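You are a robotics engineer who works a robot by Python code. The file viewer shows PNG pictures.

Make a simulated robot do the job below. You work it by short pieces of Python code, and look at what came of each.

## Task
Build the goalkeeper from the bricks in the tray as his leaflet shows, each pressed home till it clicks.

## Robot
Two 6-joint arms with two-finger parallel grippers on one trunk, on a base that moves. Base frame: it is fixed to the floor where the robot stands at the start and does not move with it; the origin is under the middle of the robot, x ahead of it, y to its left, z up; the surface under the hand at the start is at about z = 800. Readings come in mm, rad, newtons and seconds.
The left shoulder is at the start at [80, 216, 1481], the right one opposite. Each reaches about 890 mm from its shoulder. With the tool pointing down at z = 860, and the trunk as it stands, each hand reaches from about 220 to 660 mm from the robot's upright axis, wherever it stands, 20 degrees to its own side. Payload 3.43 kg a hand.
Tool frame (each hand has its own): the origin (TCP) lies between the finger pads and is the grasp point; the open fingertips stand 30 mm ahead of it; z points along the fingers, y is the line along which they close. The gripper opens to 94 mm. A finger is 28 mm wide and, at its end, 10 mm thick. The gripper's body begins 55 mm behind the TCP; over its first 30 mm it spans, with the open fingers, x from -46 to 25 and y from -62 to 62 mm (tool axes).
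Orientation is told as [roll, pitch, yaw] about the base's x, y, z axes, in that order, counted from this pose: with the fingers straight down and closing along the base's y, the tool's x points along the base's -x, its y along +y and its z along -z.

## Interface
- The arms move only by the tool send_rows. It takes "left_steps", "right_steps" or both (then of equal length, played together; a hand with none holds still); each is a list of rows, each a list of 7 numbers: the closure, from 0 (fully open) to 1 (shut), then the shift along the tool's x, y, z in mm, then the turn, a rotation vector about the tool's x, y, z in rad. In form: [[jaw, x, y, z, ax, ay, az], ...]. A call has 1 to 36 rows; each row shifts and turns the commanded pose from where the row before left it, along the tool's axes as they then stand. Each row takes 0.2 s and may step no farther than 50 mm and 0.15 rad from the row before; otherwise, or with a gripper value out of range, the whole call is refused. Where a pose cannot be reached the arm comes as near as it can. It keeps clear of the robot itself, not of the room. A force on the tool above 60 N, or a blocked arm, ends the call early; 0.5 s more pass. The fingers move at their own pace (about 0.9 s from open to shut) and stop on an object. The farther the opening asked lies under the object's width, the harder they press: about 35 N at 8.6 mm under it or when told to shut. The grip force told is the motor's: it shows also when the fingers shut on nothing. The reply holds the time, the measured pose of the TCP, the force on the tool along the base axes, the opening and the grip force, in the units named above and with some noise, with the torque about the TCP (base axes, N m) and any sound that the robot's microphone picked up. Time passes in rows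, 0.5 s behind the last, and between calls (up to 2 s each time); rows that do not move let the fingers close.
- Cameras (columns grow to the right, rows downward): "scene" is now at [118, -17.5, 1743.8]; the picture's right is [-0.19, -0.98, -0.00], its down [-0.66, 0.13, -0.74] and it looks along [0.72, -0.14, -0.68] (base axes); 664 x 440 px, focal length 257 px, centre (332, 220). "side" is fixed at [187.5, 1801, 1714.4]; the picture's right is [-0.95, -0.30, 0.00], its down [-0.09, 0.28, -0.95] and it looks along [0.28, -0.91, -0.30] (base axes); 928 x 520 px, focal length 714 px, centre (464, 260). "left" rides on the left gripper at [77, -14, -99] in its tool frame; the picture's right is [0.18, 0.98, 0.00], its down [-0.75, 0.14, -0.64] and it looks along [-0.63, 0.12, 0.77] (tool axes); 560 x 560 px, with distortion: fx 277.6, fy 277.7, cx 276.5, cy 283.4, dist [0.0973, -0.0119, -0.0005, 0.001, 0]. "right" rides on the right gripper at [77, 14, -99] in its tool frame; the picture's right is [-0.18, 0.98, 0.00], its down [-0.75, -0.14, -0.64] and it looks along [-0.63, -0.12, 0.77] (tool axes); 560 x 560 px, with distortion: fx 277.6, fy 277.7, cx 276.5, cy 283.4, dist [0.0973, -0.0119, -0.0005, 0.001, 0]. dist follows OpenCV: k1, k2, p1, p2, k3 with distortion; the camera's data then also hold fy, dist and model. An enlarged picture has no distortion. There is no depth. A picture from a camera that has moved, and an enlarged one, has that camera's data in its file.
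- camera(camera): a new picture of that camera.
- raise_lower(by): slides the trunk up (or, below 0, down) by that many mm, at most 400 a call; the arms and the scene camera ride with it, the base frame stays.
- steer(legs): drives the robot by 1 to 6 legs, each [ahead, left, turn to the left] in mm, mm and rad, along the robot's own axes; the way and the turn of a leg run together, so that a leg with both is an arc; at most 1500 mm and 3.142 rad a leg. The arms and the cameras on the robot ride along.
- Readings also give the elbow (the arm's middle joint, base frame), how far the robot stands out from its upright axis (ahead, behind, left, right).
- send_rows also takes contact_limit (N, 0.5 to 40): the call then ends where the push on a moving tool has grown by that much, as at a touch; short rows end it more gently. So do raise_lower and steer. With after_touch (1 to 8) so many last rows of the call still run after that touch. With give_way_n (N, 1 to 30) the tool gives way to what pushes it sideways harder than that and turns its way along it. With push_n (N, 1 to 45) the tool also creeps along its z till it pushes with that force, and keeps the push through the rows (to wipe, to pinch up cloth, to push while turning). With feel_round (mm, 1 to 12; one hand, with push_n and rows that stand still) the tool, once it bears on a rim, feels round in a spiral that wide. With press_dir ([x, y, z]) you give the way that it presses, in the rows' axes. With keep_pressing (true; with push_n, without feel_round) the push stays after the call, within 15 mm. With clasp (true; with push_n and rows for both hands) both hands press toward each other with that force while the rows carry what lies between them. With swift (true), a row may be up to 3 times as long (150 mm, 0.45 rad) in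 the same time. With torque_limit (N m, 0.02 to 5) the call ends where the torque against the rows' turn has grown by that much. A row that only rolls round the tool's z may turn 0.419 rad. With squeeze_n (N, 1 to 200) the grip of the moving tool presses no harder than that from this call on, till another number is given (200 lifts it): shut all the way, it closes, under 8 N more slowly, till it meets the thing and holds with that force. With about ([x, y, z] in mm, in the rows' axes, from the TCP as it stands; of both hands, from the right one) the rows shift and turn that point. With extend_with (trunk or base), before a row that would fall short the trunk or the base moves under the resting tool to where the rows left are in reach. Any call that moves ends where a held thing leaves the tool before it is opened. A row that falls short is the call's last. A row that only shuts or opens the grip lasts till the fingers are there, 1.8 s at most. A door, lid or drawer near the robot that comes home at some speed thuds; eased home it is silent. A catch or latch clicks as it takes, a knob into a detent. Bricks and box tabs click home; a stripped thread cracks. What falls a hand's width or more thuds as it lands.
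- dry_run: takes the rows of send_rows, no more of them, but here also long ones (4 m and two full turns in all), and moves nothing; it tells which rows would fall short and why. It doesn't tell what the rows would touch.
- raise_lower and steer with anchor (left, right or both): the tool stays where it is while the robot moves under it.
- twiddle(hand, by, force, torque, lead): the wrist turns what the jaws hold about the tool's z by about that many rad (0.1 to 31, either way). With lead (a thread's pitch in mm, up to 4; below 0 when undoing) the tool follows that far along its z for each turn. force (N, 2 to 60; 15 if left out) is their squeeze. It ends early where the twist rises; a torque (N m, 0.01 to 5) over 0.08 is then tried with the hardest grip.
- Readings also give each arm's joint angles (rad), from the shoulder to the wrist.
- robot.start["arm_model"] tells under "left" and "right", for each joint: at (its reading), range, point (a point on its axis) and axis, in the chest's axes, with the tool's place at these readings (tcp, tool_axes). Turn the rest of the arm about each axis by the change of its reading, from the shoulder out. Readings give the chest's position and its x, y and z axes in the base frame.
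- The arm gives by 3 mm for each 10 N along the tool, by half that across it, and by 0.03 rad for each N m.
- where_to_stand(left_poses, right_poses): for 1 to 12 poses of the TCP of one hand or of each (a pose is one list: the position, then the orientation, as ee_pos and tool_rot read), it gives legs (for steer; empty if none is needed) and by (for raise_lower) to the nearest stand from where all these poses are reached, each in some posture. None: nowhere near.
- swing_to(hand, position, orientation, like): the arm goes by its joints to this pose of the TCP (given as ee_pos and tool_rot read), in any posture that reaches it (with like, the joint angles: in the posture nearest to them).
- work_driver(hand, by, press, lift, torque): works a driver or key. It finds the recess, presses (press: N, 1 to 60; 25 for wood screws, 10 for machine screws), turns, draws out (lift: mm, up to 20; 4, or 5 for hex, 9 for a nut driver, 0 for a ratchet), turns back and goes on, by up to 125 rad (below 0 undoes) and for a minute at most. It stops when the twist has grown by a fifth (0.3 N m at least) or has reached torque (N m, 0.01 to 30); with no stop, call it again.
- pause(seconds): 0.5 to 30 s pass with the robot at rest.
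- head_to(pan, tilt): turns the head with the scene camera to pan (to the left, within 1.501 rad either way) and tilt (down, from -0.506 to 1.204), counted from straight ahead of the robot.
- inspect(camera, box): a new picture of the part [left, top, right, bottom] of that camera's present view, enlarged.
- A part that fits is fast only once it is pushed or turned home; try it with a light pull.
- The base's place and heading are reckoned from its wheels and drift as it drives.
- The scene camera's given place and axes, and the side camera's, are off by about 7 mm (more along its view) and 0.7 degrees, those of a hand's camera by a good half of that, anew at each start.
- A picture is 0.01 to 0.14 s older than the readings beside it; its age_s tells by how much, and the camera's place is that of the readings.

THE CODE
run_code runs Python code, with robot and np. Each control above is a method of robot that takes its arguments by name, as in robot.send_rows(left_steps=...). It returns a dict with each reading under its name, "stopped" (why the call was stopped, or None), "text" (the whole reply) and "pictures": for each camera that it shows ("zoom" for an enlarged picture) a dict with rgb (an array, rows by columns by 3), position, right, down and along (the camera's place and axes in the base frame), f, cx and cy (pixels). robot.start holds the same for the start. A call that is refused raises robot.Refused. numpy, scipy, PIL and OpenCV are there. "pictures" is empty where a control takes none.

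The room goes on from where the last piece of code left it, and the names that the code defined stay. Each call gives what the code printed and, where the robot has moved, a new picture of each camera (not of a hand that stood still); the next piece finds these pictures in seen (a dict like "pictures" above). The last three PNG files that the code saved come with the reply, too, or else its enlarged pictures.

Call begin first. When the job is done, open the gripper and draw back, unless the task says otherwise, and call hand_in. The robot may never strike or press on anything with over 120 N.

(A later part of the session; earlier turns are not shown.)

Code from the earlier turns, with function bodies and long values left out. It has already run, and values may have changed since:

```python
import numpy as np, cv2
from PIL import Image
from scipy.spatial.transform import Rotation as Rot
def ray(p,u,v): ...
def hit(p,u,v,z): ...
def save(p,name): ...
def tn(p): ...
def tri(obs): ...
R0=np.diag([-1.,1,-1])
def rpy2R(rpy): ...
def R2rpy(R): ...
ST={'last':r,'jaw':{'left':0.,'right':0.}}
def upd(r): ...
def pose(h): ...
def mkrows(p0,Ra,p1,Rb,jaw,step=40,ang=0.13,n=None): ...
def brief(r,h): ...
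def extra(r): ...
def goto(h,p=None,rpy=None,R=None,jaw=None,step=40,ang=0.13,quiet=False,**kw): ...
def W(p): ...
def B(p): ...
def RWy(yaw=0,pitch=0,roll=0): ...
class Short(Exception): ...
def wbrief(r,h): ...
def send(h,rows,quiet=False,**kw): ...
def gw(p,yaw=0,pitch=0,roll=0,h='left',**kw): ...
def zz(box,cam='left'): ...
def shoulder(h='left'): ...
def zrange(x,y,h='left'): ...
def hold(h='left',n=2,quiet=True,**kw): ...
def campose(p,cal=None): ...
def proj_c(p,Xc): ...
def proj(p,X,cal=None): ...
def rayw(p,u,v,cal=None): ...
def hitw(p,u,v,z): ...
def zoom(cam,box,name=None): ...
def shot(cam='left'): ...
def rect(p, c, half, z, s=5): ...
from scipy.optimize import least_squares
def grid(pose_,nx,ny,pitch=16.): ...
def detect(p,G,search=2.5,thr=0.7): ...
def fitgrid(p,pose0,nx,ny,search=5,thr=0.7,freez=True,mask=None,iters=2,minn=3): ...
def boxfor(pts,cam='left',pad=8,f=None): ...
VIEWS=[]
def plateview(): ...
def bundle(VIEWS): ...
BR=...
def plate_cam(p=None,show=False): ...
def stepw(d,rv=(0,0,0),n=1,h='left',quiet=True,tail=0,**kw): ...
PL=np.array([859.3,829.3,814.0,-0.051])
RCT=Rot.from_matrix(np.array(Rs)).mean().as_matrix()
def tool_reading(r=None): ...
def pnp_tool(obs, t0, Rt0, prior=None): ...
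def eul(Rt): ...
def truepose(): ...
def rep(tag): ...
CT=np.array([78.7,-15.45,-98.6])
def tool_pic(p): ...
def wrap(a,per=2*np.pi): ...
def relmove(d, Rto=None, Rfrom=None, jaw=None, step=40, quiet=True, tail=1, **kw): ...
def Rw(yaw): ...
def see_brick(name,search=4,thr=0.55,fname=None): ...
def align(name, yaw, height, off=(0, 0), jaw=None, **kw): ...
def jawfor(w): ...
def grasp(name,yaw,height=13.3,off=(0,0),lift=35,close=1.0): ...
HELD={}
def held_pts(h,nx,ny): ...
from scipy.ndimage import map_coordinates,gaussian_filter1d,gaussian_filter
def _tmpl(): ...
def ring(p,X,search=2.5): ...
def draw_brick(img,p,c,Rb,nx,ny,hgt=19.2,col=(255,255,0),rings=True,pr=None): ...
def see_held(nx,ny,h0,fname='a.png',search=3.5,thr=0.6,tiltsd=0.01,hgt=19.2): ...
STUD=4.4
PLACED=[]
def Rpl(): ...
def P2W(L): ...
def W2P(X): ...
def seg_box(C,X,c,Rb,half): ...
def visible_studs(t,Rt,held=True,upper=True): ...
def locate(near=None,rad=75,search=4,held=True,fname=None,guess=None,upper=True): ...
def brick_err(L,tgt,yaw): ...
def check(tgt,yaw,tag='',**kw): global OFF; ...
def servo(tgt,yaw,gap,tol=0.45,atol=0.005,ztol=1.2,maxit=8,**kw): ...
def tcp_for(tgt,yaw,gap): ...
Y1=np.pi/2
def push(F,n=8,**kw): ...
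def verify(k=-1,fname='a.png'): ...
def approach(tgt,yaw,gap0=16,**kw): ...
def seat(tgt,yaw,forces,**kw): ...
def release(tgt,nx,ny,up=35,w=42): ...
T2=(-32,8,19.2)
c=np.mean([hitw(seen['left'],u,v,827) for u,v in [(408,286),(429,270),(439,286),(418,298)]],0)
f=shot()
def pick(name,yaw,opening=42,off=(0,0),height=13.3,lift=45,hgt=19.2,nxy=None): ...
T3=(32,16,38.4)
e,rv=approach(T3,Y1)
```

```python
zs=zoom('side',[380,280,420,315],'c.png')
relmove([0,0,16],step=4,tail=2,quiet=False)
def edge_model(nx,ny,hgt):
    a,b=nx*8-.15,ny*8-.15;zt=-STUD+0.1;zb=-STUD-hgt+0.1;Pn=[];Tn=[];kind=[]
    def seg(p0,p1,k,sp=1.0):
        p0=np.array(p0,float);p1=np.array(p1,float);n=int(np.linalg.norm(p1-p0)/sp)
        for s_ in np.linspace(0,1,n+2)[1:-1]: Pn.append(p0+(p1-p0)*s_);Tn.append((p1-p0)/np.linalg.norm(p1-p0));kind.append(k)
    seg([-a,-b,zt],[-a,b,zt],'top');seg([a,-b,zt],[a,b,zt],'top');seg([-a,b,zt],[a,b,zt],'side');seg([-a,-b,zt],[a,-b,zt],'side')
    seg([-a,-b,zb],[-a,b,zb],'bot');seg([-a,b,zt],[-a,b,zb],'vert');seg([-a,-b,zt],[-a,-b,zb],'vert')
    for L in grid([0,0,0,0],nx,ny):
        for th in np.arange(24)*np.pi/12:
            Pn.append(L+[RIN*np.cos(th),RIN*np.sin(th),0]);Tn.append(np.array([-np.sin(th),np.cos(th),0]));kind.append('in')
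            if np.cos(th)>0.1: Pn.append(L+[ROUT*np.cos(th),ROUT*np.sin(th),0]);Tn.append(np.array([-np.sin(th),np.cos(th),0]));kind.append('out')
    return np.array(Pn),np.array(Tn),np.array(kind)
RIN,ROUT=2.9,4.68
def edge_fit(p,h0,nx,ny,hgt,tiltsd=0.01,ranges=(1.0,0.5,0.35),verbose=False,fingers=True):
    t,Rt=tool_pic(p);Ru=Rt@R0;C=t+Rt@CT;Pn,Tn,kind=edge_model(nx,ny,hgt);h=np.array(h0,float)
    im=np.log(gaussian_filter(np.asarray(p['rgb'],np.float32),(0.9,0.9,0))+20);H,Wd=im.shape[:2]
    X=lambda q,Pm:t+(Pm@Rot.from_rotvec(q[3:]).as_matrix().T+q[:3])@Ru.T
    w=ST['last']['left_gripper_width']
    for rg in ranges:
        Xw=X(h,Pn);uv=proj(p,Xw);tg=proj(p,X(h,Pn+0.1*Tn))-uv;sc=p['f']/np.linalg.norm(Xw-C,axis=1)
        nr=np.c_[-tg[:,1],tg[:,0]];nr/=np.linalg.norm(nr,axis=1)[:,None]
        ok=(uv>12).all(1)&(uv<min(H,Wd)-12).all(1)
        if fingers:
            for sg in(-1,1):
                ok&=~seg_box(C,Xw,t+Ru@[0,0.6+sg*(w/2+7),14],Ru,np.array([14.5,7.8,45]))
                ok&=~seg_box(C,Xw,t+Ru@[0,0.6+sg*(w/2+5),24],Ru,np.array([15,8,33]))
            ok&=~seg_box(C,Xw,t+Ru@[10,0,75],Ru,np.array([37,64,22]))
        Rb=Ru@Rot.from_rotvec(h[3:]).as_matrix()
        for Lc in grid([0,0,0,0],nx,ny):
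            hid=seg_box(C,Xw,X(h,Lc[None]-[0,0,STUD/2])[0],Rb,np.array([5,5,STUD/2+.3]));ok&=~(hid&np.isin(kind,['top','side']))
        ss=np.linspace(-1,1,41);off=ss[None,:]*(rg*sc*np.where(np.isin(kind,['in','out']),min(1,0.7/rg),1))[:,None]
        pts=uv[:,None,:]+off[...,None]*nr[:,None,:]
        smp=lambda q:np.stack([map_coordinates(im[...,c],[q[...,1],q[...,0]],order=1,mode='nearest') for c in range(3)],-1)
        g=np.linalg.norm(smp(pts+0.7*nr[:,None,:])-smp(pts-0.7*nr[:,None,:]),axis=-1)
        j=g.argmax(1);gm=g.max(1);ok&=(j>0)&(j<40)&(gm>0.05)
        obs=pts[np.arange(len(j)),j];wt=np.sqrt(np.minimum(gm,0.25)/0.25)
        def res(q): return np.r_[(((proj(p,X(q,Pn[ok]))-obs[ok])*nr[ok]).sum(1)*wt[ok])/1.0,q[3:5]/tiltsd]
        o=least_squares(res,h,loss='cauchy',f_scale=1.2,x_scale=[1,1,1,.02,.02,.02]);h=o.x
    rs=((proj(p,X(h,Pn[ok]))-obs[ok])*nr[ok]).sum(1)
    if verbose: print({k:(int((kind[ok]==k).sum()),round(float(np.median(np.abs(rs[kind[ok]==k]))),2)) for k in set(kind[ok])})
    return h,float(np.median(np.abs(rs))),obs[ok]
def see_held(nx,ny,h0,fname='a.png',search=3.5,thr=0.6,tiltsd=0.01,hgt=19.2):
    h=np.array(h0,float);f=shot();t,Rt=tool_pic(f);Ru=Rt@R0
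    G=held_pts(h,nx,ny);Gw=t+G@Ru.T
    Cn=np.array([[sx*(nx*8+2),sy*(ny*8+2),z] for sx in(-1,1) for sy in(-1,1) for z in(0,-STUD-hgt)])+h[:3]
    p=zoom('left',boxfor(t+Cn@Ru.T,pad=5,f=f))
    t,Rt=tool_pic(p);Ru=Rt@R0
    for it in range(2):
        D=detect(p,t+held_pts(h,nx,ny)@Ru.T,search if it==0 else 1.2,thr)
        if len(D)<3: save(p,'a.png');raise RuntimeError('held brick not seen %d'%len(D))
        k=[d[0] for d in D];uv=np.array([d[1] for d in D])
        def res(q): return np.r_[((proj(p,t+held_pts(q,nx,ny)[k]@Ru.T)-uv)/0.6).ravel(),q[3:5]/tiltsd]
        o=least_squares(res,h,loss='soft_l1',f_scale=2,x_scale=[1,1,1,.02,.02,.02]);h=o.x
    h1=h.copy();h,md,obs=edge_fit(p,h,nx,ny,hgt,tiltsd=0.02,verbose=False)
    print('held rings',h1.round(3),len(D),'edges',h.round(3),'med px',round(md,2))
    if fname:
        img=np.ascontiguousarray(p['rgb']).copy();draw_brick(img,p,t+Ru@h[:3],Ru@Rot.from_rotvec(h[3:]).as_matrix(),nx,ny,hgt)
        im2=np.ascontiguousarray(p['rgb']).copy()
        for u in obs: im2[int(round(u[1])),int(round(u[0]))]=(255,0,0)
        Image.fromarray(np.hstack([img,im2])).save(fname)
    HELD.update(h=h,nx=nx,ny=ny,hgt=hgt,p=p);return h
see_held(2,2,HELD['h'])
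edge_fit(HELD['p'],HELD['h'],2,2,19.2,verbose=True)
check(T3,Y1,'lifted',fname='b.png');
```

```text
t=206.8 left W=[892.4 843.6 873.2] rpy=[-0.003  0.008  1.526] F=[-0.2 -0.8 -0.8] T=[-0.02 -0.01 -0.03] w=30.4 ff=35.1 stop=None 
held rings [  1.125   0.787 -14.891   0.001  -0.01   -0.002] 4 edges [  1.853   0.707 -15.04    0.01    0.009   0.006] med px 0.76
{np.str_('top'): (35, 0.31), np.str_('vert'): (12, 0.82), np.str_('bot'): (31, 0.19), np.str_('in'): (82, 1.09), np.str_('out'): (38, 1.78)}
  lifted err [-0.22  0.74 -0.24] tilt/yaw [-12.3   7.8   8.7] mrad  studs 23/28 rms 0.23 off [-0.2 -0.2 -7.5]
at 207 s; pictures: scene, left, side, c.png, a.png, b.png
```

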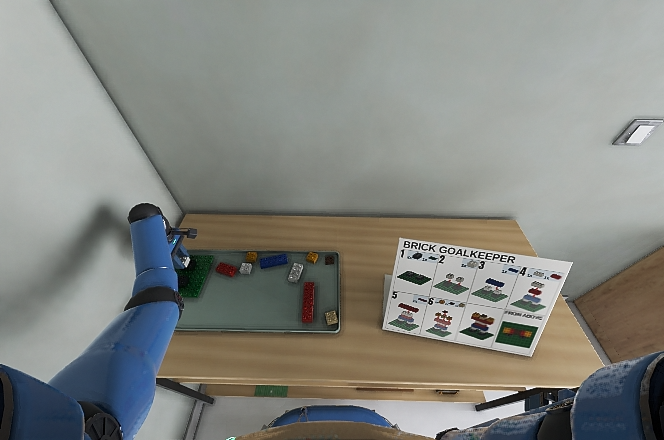

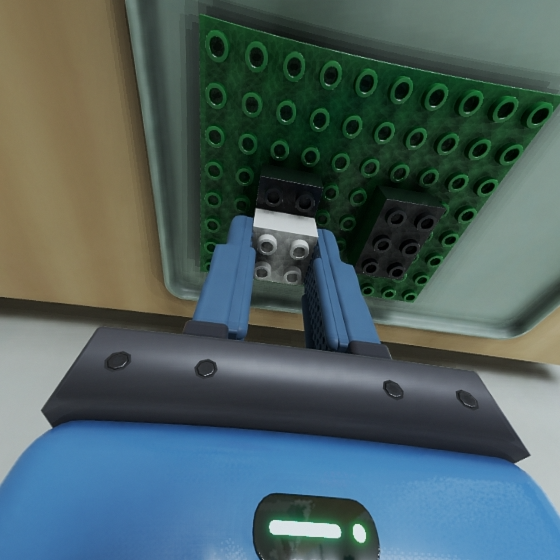

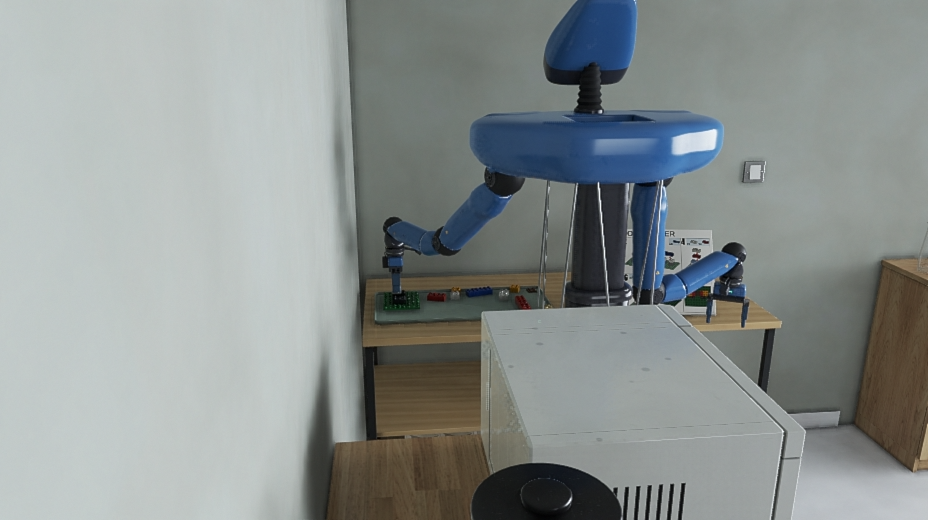

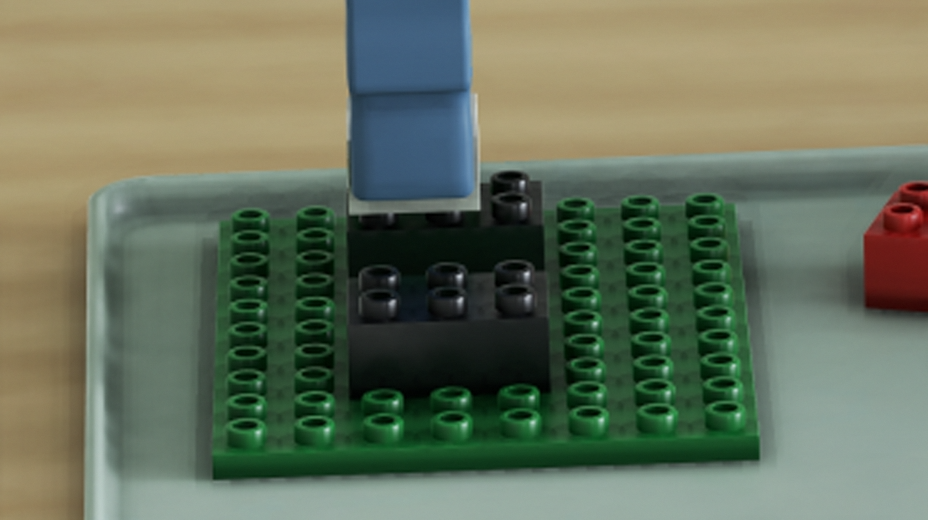

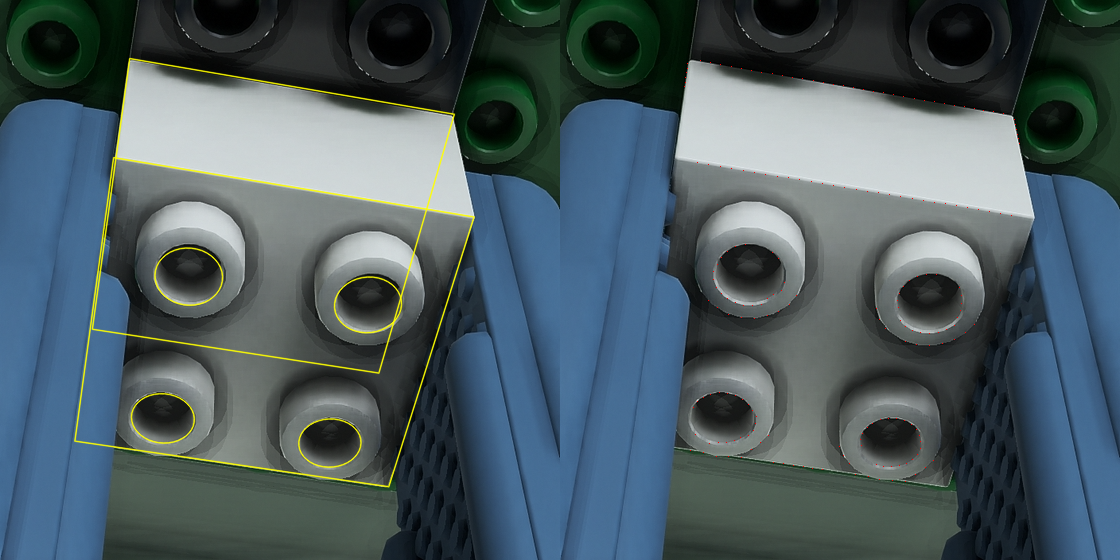

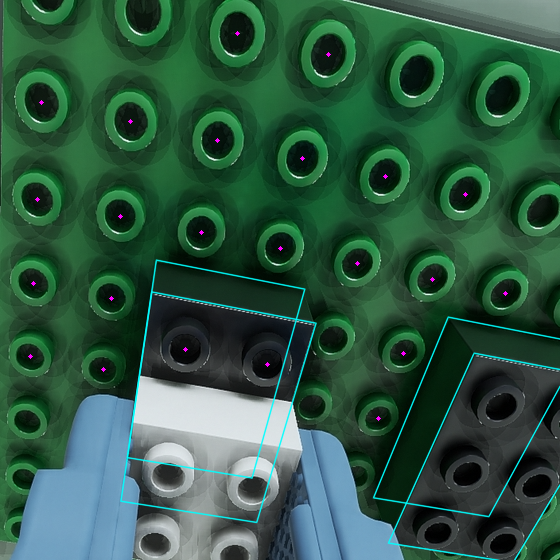

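```python
print(ST['last']['text'])
zoom('side',[380,280,420,315],'a.png')
zoom('scene',[150,235,230,305],'b.png');
```

```text
t: 206.8
left_ee_pos: [1133.6, -472.1, 873.2]
left_tool_rot: [-0.003, 0.008, 0.374]
left_ft_force: [-0.8, -0.1, -0.8]
left_mean force: [0.1, 0.22, -1.19]
left_torque: [-0.02, 0.01, -0.03]
left_gripper_width: 30.4
left_finger_force: 35.1
left_joint angles: [0.524, 0.723, 0.0, 0.895, 0.009, -1.62, 1.012]
left_elbow: [878.8, -279.7, 1100.6]
right_ee_pos: [11.2, -484.9, 860.5]
right_tool_rot: [0.005, 0.003, -1.658]
right_ft_force: [0.1, 0.6, 0.4]
right_mean force: [0.39, 0.15, -0.08]
right_torque: [-0.01, 0.0, -0.03]
right_gripper_width: 94.0
right_finger_force: 0.0
right_joint angles: [1.337, -0.065, 0.0, 2.012, 0.0, -1.953, -0.84]
right_elbow: [258.2, -301.7, 985.7]
left joints allow a turn about the tool's z of: [4.014, -1.92]
trunk travel left (down, up): [-679.0, 161.0]
robot x, y, heading: [435.3, -131.2, -1.168]
stands out: [640.0, 407.0, 561.0, 590.0]
chest position: [433.9, -133.6, 1346.9]
chest axes: [[0.3974, -0.9176, -0.0003], [0.9176, 0.3974, -0.0001], [0.0002, -0.0002, 1.0]]
head pan, tilt: [0.002, 0.85]
at 207 s; pictures: a.png, b.png
```

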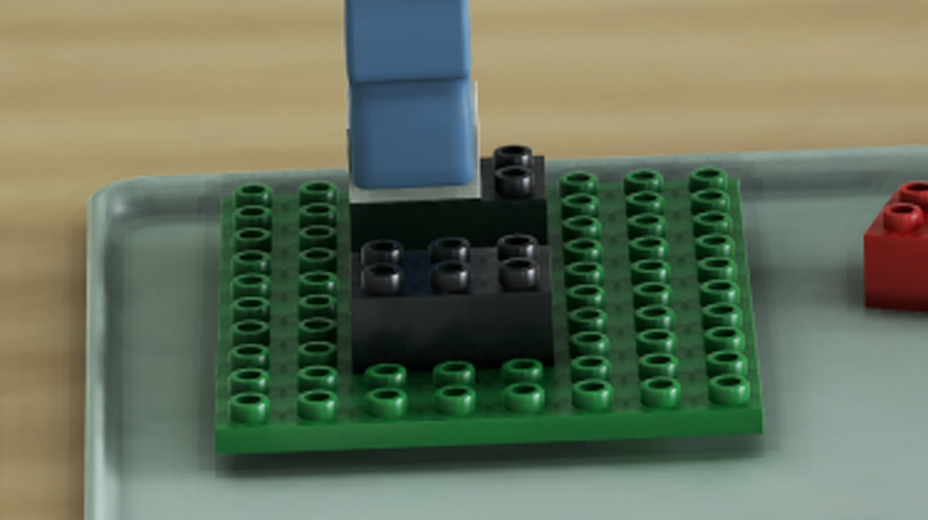

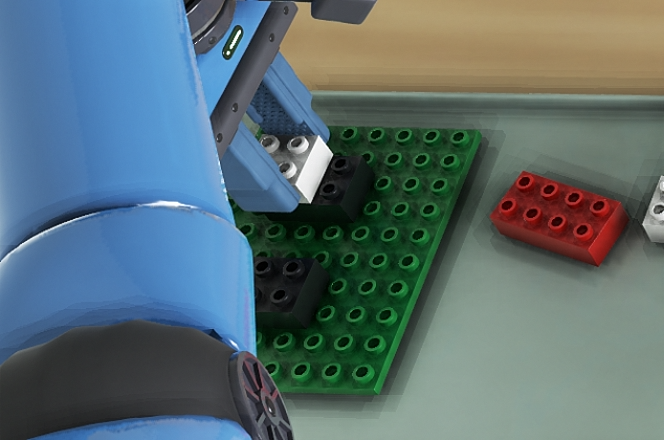

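```python
r=send('left',[[1,0,0,1.0,0,0,0]]*6+[[1,0,0,0,0,0,0]]*2)
r=push(6,n=7)
OFF=np.zeros(3)
check(T3,Y1,'down',search=5)
r=push(22);check(T3,Y1,'push 22')
zoom('side',[380,280,420,315],'c.png');
```

```text
t=208.5 left W=[891.5 844.1 868.5] rpy=[-0.003  0.008  1.526] F=[-0.7 -0.  -1.6] T=[ 0.04 -0.05  0.01] w=30.4 ff=35.1 stop=None 
t=210.1 left W=[892.2 845.  866. ] rpy=[-0.003  0.006  1.526] F=[-2.3 -1.6  6.4] T=[-0.    0.02 -0.01] w=30.4 ff=34.6 stop=None 
  down err [-0.25  0.77 -0.41] tilt/yaw [-15.4   6.1   7.7] mrad  studs 26/27 rms 0.18 off [-0.5 -1.  -0. ]
t=211.9 left W=[892.4 844.8 866.9] rpy=[-0.003  0.006  1.526] F=[-3.7 -0.1 21.9] T=[-0.17  0.24 -0.02] w=30.4 ff=34.8 stop=None ['heard: click']
  push 22 err [-0.22  0.79 -1.05] tilt/yaw [-15.8   5.6   7.7] mrad  studs 26/26 rms 0.17 off [ 1.3 -1.6  0.2]
at 212 s; pictures: scene, left, side, c.png
```

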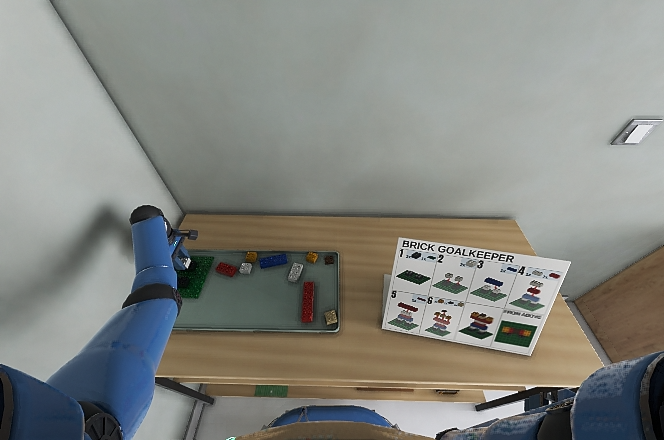

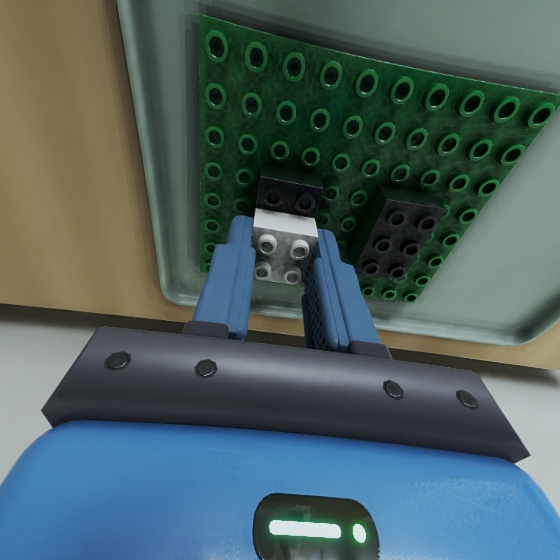

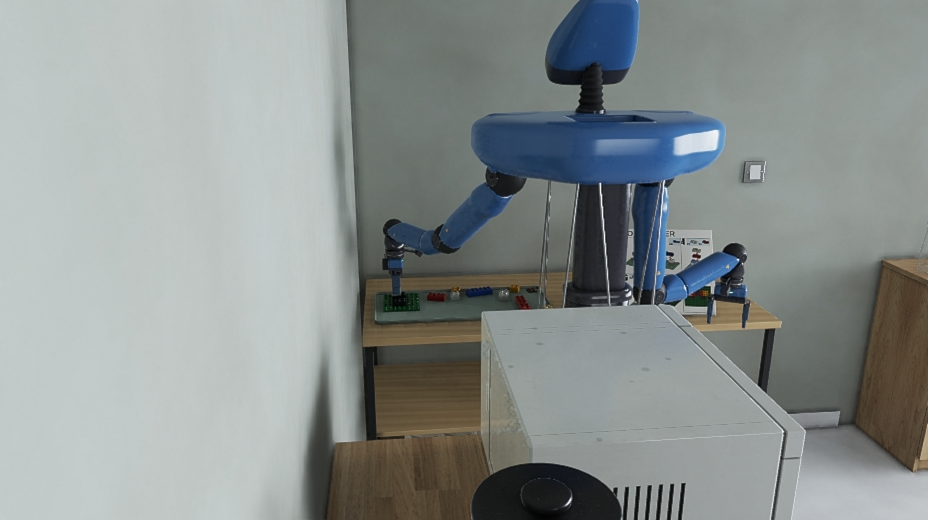

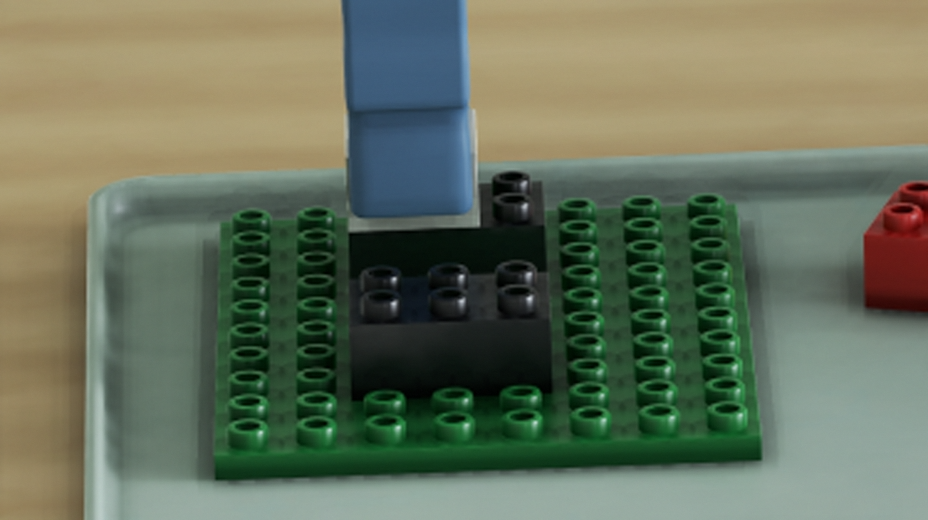

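```python
L=locate(near=P2W(T3),guess=OFF)
Ru=L['Rt']@R0
htrue=np.r_[Ru.T@(P2W(T3)-L['t']),Rot.from_matrix(Ru.T@Rot.from_euler('z',PL[3]+Y1).as_matrix()).as_rotvec()]
print('true held',htrue)
see_held(2,2,htrue,fname=None)
pw=HELD['p'];t,Rt=tool_pic(pw);Ru=Rt@R0
def upl(p,h,nx,ny,k=2):
    t,Rt=tool_pic(p);Ru=Rt@R0
    img=cv2.resize(np.ascontiguousarray(p['rgb']),None,fx=k,fy=k,interpolation=cv2.INTER_CUBIC)
    pr=lambda X:(proj(p,X)+0.5)*k-0.5
    c=t+Ru@h[:3];Rb=Ru@Rot.from_rotvec(h[3:]).as_matrix();Pn,Tn,kind=edge_model(nx,ny,19.2)
    for u in pr(c+Pn@Rb.T): cv2.circle(img,tuple(np.round(u).astype(int)),1,(255,0,0),-1)
    return img
Image.fromarray(upl(pw,htrue,2,2)).save('a.png')
REF=[(pw,htrue,2,2)]
```

```text
true held [  0.682   0.59  -14.01    0.006  -0.007  -0.001]
held rings [  1.115   0.792 -14.847   0.002  -0.011  -0.003] 4 edges [  1.834   0.704 -15.001   0.01    0.008   0.006] med px 0.69
at 212 s; pictures: a.png
```

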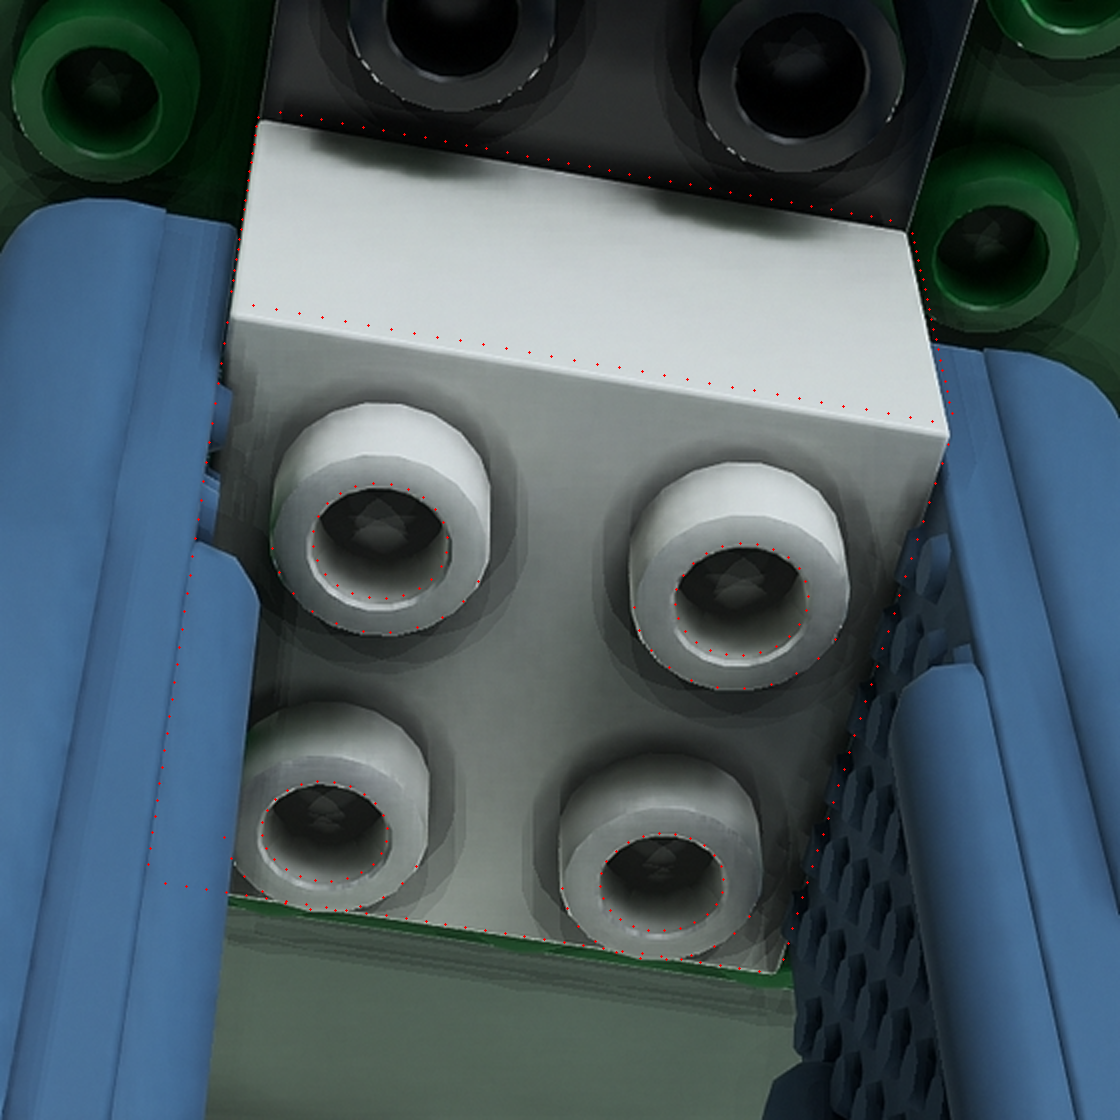

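```python
def rim_fit(p,h0,nx,ny,tiltsd=0.008,ranges=(0.7,0.4,0.3),verbose=False,frame=None,free_r=True,fingers=True):
    # occluding edges only: near half of the hole's rim, far half of the outer rim
    t,Rt=frame or tool_pic(p);Ru=Rt@R0;C=t+Rt@CT;Rc=Rt@RCT;pr=lambda X:proj_c(p,(X-C)@Rc)
    h=np.r_[np.array(h0,float)[:6],RIN,ROUT]
    Lc=grid([0,0,0,0],nx,ny);cen=[];dirs=[];kd=[]
    Cl=Rot.from_rotvec(h[3:6]).as_matrix().T@(Ru.T@(C-t)-h[:3])
    for c in Lc:
        a0=np.arctan2(c[1]-Cl[1],c[0]-Cl[0])
        for da in np.radians(np.arange(-80,81,8)):
            cen+= [c,c];dirs+=[[np.cos(a0+da),np.sin(a0+da),0],[-np.cos(a0+da),-np.sin(a0+da),0]];kd+=[1,0]
    cen=np.array(cen);dirs=np.array(dirs);kd=np.array(kd)
    im=np.log(gaussian_filter(np.asarray(p['rgb'],np.float32),(0.9,0.9,0))+15);H,Wd=im.shape[:2]
    def X(q,dr=0): return t+((cen+dirs*(q[6+kd]+dr)[:,None])@Rot.from_rotvec(q[3:6]).as_matrix().T+q[:3])@Ru.T
    w=ST['last']['left_gripper_width']
    for rg in ranges:
        Xw=X(h);uv=pr(Xw);out=pr(X(h,0.1))-uv
        Rb=Ru@Rot.from_rotvec(h[3:6]).as_matrix();tg=pr(Xw+0.1*np.c_[-dirs[:,1],dirs[:,0],0*kd]@Rb.T)-uv
        nr=np.c_[-tg[:,1],tg[:,0]];nr/=np.linalg.norm(nr,axis=1)[:,None];nr*=np.sign((nr*out).sum(1))[:,None]
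        sc=(nr*out).sum(1)*10
        ok=(uv>10).all(1)&(uv<min(H,Wd)-10).all(1)
        if fingers:
            for sg in(-1,1): ok&=~seg_box(C,Xw,t+Ru@[0,0.6+sg*(w/2+5),24],Ru,np.array([15,8,33]))
            ok&=~seg_box(C,Xw,t+Ru@[10,0,75],Ru,np.array([37,64,22]))
        off=np.linspace(-1,1,41)[None,:]*(rg*sc)[:,None];pts=uv[:,None,:]+off[...,None]*nr[:,None,:]
        smp=lambda q:np.stack([map_coordinates(im[...,c],[q[...,1],q[...,0]],order=1,mode='nearest') for c in range(3)],-1)
        dg=smp(pts+0.7*nr[:,None,:])-smp(pts-0.7*nr[:,None,:])
        g=np.where((kd==0)[:,None],dg.mean(-1),np.linalg.norm(dg,axis=-1)/1.73)
        j=g.argmax(1);gm=g.max(1);ok&=(j>0)&(j<40)&(gm>0.03)
        obs=pts[np.arange(len(j)),j];wt=np.sqrt(np.minimum(np.maximum(gm,0),0.15)/0.15)*np.where(kd==0,1,0.6)
        def res(q): return np.r_[(((pr(X(q))-obs)*nr).sum(1)*wt)[ok]/0.8,q[3:5]/tiltsd,(q[6:]-[RIN,ROUT])/(0.3 if free_r is True else 0.01)]
        o=least_squares(res,h,loss='cauchy',f_scale=1.2,x_scale=[1,1,1,.02,.02,.02,1,1]);h=o.x
    rs=((pr(X(h))-obs)*nr).sum(1)
    if verbose: print('in',(ok&(kd==0)).sum(),np.median(np.abs(rs[ok&(kd==0)])).round(2),'out',(ok&(kd==1)).sum(),np.median(np.abs(rs[ok&(kd==1)])).round(2),h.round(3))
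    return h,float(np.median(np.abs(rs[ok]))),obs[ok]
print('true',htrue)
for h0 in (htrue,[1.1,.8,-14.85,0,-.01,0]):
    rim_fit(pw,h0,2,2,verbose=True)
# the same estimator on the plate, to see the bias of the ring template
for pv,D in (VIEWS[0],VIEWS[10]):
    ps=fitgrid(pv,PL,10,8,search=4)[0];t,Rt=tool_pic(pv);Ru=Rt@R0
    h0=np.r_[Ru.T@(ps[:3]-t),Rot.from_matrix(Ru.T@Rot.from_euler('z',ps[3]).as_matrix()).as_rotvec()]
    print('plate by rings',h0.round(3));rim_fit(pv,h0,10,8,verbose=True,fingers=False,tiltsd=1)
```

```text
true [  0.682   0.59  -14.01    0.006  -0.007  -0.001]
in 83 0.15 out 72 0.33 [  0.988   0.629 -14.184   0.001  -0.005  -0.001   2.868   4.663]
in 83 0.15 out 74 0.33 [  0.972   0.624 -14.164   0.001  -0.005  -0.001   2.866   4.661]
plate by rings [   9.822    6.036 -100.558   -0.002   -0.003   -0.052]
in 1679 0.14 out 1608 0.23 [   9.777    6.049 -100.616   -0.001   -0.004   -0.051    2.857    4.72 ]
plate by rings [ 30.051   1.551 -66.935  -0.003  -0.001  -0.048]
in 1669 0.14 out 1566 0.21 [ 30.029   1.574 -67.02   -0.001  -0.004  -0.047   2.817   4.722]
at 212 s; pictures: none, as the robot has not moved
```

```python
RIN,ROUT=2.86,4.69
def see_held(nx,ny,h0,fname='a.png',search=3.5,thr=0.6,tiltsd=0.01,hgt=19.2):
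    h=np.array(h0,float);f=shot();t,Rt=tool_pic(f);Ru=Rt@R0
    Cn=np.array([[sx*(nx*8+2),sy*(ny*8+2),z] for sx in(-1,1) for sy in(-1,1) for z in(0,-STUD-hgt*0.6)])+h[:3]
    p=zoom('left',boxfor(t+Cn@Ru.T,pad=5,f=f))
    t,Rt=tool_pic(p);Ru=Rt@R0;C=t+Rt@CT
    for it in range(2):
        Gw=t+held_pts(h,nx,ny)@Ru.T
        hid=seg_box(C,Gw+Ru@[4,0,0],t+Ru@[10,0,75],Ru,np.array([37,64,22]))
        D=[d for d in detect(p,Gw,search if it==0 else 1.2,thr) if not hid[d[0]]]
        if len(D)<3: save(p,'a.png');raise RuntimeError('held brick not seen %d'%len(D))
        k=[d[0] for d in D];uv=np.array([d[1] for d in D])
        def res(q): return np.r_[((proj(p,t+held_pts(q,nx,ny)[k]@Ru.T)-uv)/0.6).ravel(),q[3:5]/tiltsd]
        o=least_squares(res,h,loss='soft_l1',f_scale=2,x_scale=[1,1,1,.02,.02,.02]);h=o.x
    h1=h.copy();h8,md,obs=rim_fit(p,h,nx,ny);h=h8[:6].copy();h[0]-=0.15
    print('held rings',h1.round(3),len(D),'rims',h8.round(3),'med px',round(md,2))
    if fname:
        img=np.ascontiguousarray(p['rgb']).copy();draw_brick(img,p,t+Ru@h[:3],Ru@Rot.from_rotvec(h[3:]).as_matrix(),nx,ny,hgt)
        Image.fromarray(img).save(fname)
    HELD.update(h=h,nx=nx,ny=ny,hgt=hgt,p=p);return h
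def verify(k=-1,fname='a.png'):
    lx,ly,z,nx,ny,hg=PLACED[k];L=locate(near=P2W([lx,ly,0]),held=False,guess=OFF,upper=False,rad=95)
    f=shot();G=P2W(grid([lx,ly,z,0],nx,ny))
    Ga=G-L['off'];p=zoom('left',boxfor(np.vstack([Ga+[10,10,0],Ga-[10,10,0],Ga+[10,-10,-30],Ga+[-10,10,-30],Ga+[10,10,-30],Ga+[-10,-10,-30]]),pad=6,f=f))
    t,Rt=L['t'],L['Rt'];Ru=Rt@R0;c=P2W([lx,ly,z]);C=t+Rt@CT;Rc=Rt@RCT;pr=lambda X:proj_c(p,(X-C)@Rc)
    h0=np.r_[Ru.T@(c-t),Rot.from_matrix(Ru.T@Rpl()).as_rotvec()]
    h,md,obs=rim_fit(p,h0,nx,ny,frame=(t,Rt),tiltsd=0.05)
    print('seat offset',(Rpl().T@(t+Ru@h[:3]-c)).round(2),'tilt mrad',(Rot.from_matrix(Ru@Rot.from_rotvec(h[3:6]).as_matrix()@Rpl().T).as_rotvec()*1000).round(1),'med px',round(md,2),'plate off',L['off'].round(1))
    img=np.ascontiguousarray(p['rgb']).copy();draw_brick(img,p,c,Rpl(),nx,ny,hg,(0,255,255),True,pr)
    Image.fromarray(np.hstack([img,p['rgb']])).save(fname)
release(T3,2,2);verify()
gw([885,740,905],yaw=0.7,quiet=True)
gw([883,633,880],yaw=-0.118,jaw=jawfor(40),quiet=True);hold()
align('whiteA',-0.118,32,off=(0,-1.5))
align('whiteA',-0.118,30,off=(0,-1.5))
zoom('left',[200,160,400,360],'b.png');
```

```text
before opening t=215.3 left W=[892.7 844.6 866.9] rpy=[-0.002  0.005  1.525] F=[-0.7  1.7  4.5] T=[ 0.03  0.05 -0.04] w=30.4 ff=34.4 stop=None
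t=217.4 left W=[894.  844.  864.8] rpy=[-0.003  0.008  1.525] F=[ 0.4 -0.2 -0.2] T=[-0.01  0.02  0.02] w=42.4 ff=0.2 stop=None 
t=218.9 left W=[890.9 843.1 899.8] rpy=[-0.002  0.008  1.525] F=[-0.1  0.3  0.4] T=[-0.02 -0.02 -0.03] w=42.4 ff=0.0 stop=None 
seat offset [ 0.01  0.18 -0.  ] tilt mrad [-4.3 -0.3  1.8] med px 0.16 plate off [-1.4 -0.7  0.7]
whiteA seen [884.17  633.217 826.349  -0.119] 4 0.16 tool [885.3 632.9 882.1] [-0.002  0.002 -0.111]
  move [ -1.3  -1.1 -23.4] yaw -0.119
whiteA seen [883.874 634.867 828.752  -0.119] 4 0.42 tool [883.9 633.4 860.8] [-0.002  0.003 -0.124]
  move [-0.2 -0.1 -2.9] yaw -0.119
at 225 s; pictures: scene, left, side, a.png, b.png
```

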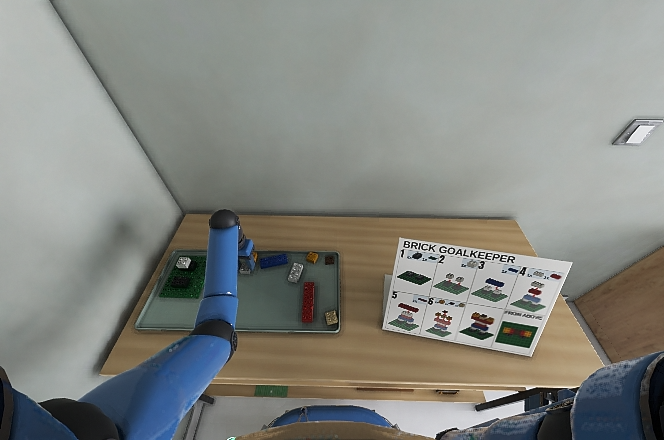

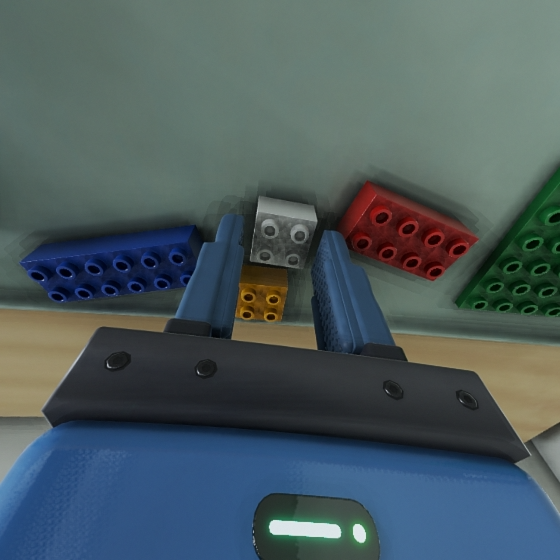

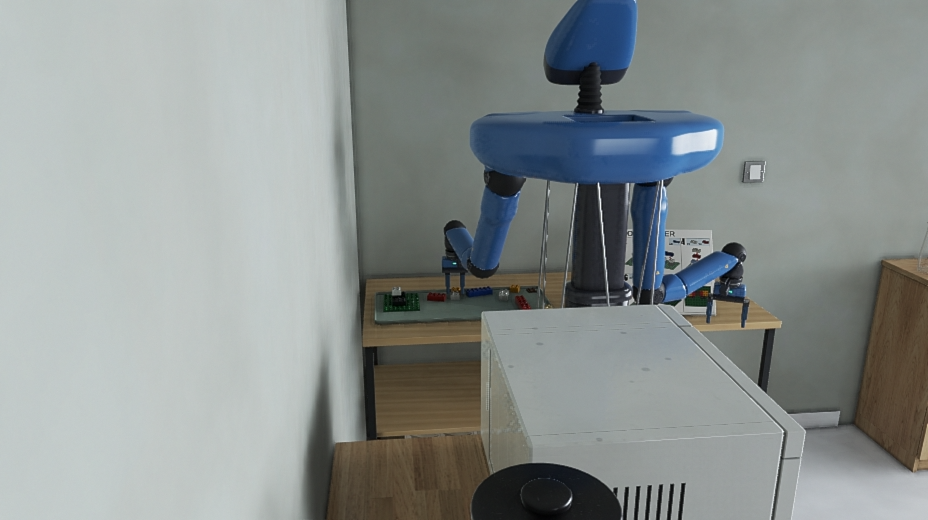

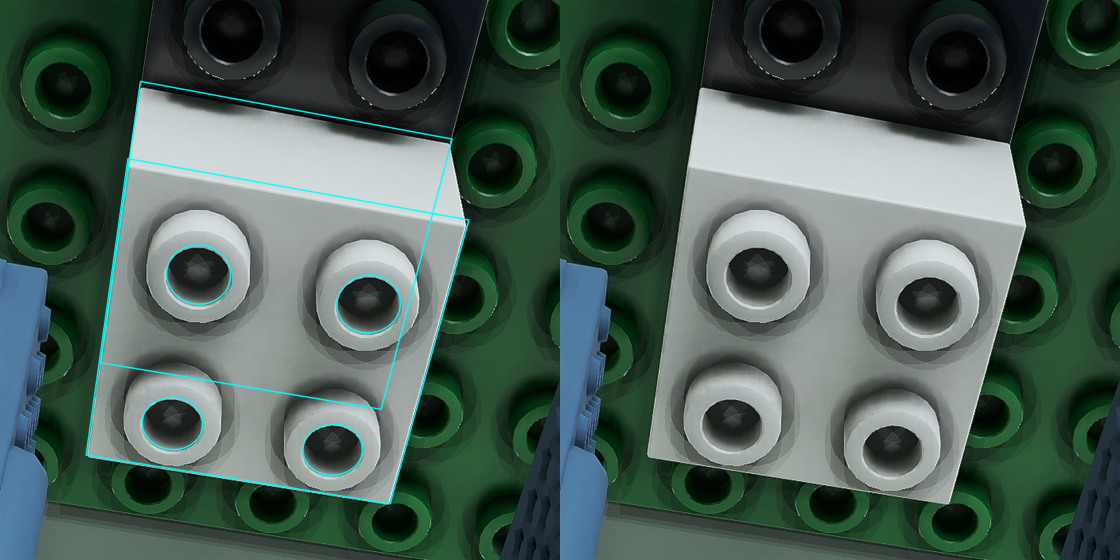

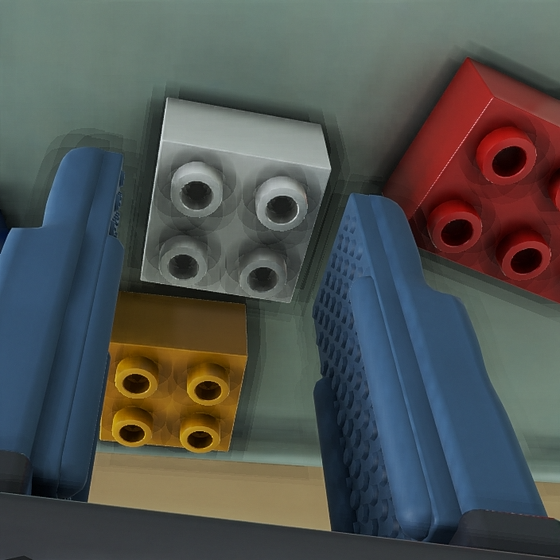

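```python
grasp('whiteA',-0.118,off=(0,-1.8),lift=60)
see_held(2,2,[0,0.6,-13.6,0,0,0],fname='b.png')
T4=(-32,16,38.4)
gw([835,760,915],yaw=PL[3]+Y1,quiet=True)
gw(tcp_for(T4,Y1,35),yaw=PL[3]+Y1,quiet=True)
e,rv=approach(T4,Y1)
if np.hypot(*e[:2])<0.7 and seat(T4,Y1,(12,17)):
    release(T4,2,2);verify()
```

```text
whiteA seen [884.106 633.544 826.947  -0.12 ] 4 0.42 tool [883.1 631.9 856.6] [-0.    -0.002 -0.118]
t=226.1 left W=[882.8 631.3 837.7] rpy=[-0.002 -0.002 -0.117] F=[-0.3 -0.1  0.5] T=[-0.01  0.02 -0.02] w=40.8 ff=0.0 stop=None 
t=227.2 left W=[882.6 631.8 838.4] rpy=[ 0.    -0.002 -0.117] F=[-0.2 -0.  -0.6] T=[ 0.    0.03 -0.01] w=31.1 ff=35.1 stop=None 
t=227.7 left W=[882.7 631.8 838.5] rpy=[ 0.    -0.002 -0.117] F=[-0.8  1.4 -0.5] T=[ 0.01 -0.06  0.  ] w=31.1 ff=34.6 stop=None 
t=229.1 left W=[881.9 631.4 897.8] rpy=[ 0.    -0.002 -0.117] F=[-0.3 -0.3  0.1] T=[ 0.01 -0.01 -0.02] w=31.1 ff=34.7 stop=None 
held rings [  2.264   0.962 -13.606  -0.003  -0.026  -0.001] 4 rims [  0.95    0.666 -11.687  -0.003  -0.001   0.001   2.773   4.731] med px 0.29
held rings [  1.235   0.873 -12.446  -0.001  -0.008  -0.   ] 4 rims [  1.012   0.676 -11.644  -0.002  -0.      0.      2.866   4.664] med px 0.19
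  servo err [-0.92 -2.07 20.7 ] tilt/yaw [-0.7  2.4 -8. ] mrad  studs 26/28 rms 0.14 off [ 0.  -0.   0.8]
  servo err [-0.6   0.55 11.38] tilt/yaw [7.3 3.1 1.3] mrad  studs 28/28 rms 0.16 off [-0.6 -0.9  1.4]
  servo err [-0.6   0.54 11.38] tilt/yaw [7.5 3.1 1.3] mrad  studs 28/28 rms 0.17 off [-0.6 -0.9  1.4]
  servo err [-0.45 -0.8   5.09] tilt/yaw [-1.3 -3.2  1.4] mrad  studs 26/26 rms 0.19 off [-0.3 -1.4  0.4]
  servo err [-0.45  0.2   6.22] tilt/yaw [-0.9 -4.   1.3] mrad  studs 27/27 rms 0.17 off [-0.6 -0.7  0.4]
  servo err [-0.16 -0.42  5.59] tilt/yaw [-0.7 -4.5  1.2] mrad  studs 28/28 rms 0.18 off [-0.3 -2.2 -1.2]
  servo err [ 0.2  -0.13  5.18] tilt/yaw [-1.5  5.1  1.3] mrad  studs 27/27 rms 0.15 off [-0.8 -1.3  0.5]
t=239.6 left W=[829.  848.3 866.1] rpy=[0.005 0.003 1.524] F=[-1.3  0.3  5.3] T=[ 0.    0.03 -0.01] w=31.1 ff=34.9 stop=None 
  lead-in err [-0.05  0.12  2.72] tilt/yaw [0.3 3.2 1.1] mrad  studs 27/27 rms 0.16 off [-0.6 -1.8 -0.5]
t=241.4 left W=[829.8 846.6 863.2] rpy=[0.005 0.003 1.524] F=[-1.1  0.3 12. ] T=[-0.06  0.13 -0.03] w=31.1 ff=35.1 stop=None ['heard: click']
  push 12 err [-0.01  0.13 -0.07] tilt/yaw [1.4 2.9 1.1] mrad  studs 26/26 rms 0.14 off [-0.1 -0.9 -0.1]
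  before opening t=243.9 left W=[829.7 846.5 863.2] rpy=[0.003 0.001 1.524] F=[1.6 0.3 3.6] T=[ 0.03 -0.03  0.01] w=31.1 ff=35.0 stop=None
t=246.0 left W=[830.1 846.5 863. ] rpy=[0.005 0.003 1.524] F=[-0.   0.2 -0.1] T=[-0.03 -0.03 -0.05] w=41.9 ff=0.0 stop=None 
t=247.5 left W=[828.9 848.3 897.5] rpy=[0.005 0.003 1.524] F=[0.  0.1 0.6] T=[0.03 0.03 0.03] w=41.9 ff=0.2 stop=None 
seat offset [0.07 0.16 0.11] tilt mrad [-3.4  2.2  1.8] med px 0.18 plate off [ 0.1 -1.2  0.6]
at 248 s; pictures: scene, left, side, b.png, a.png
```

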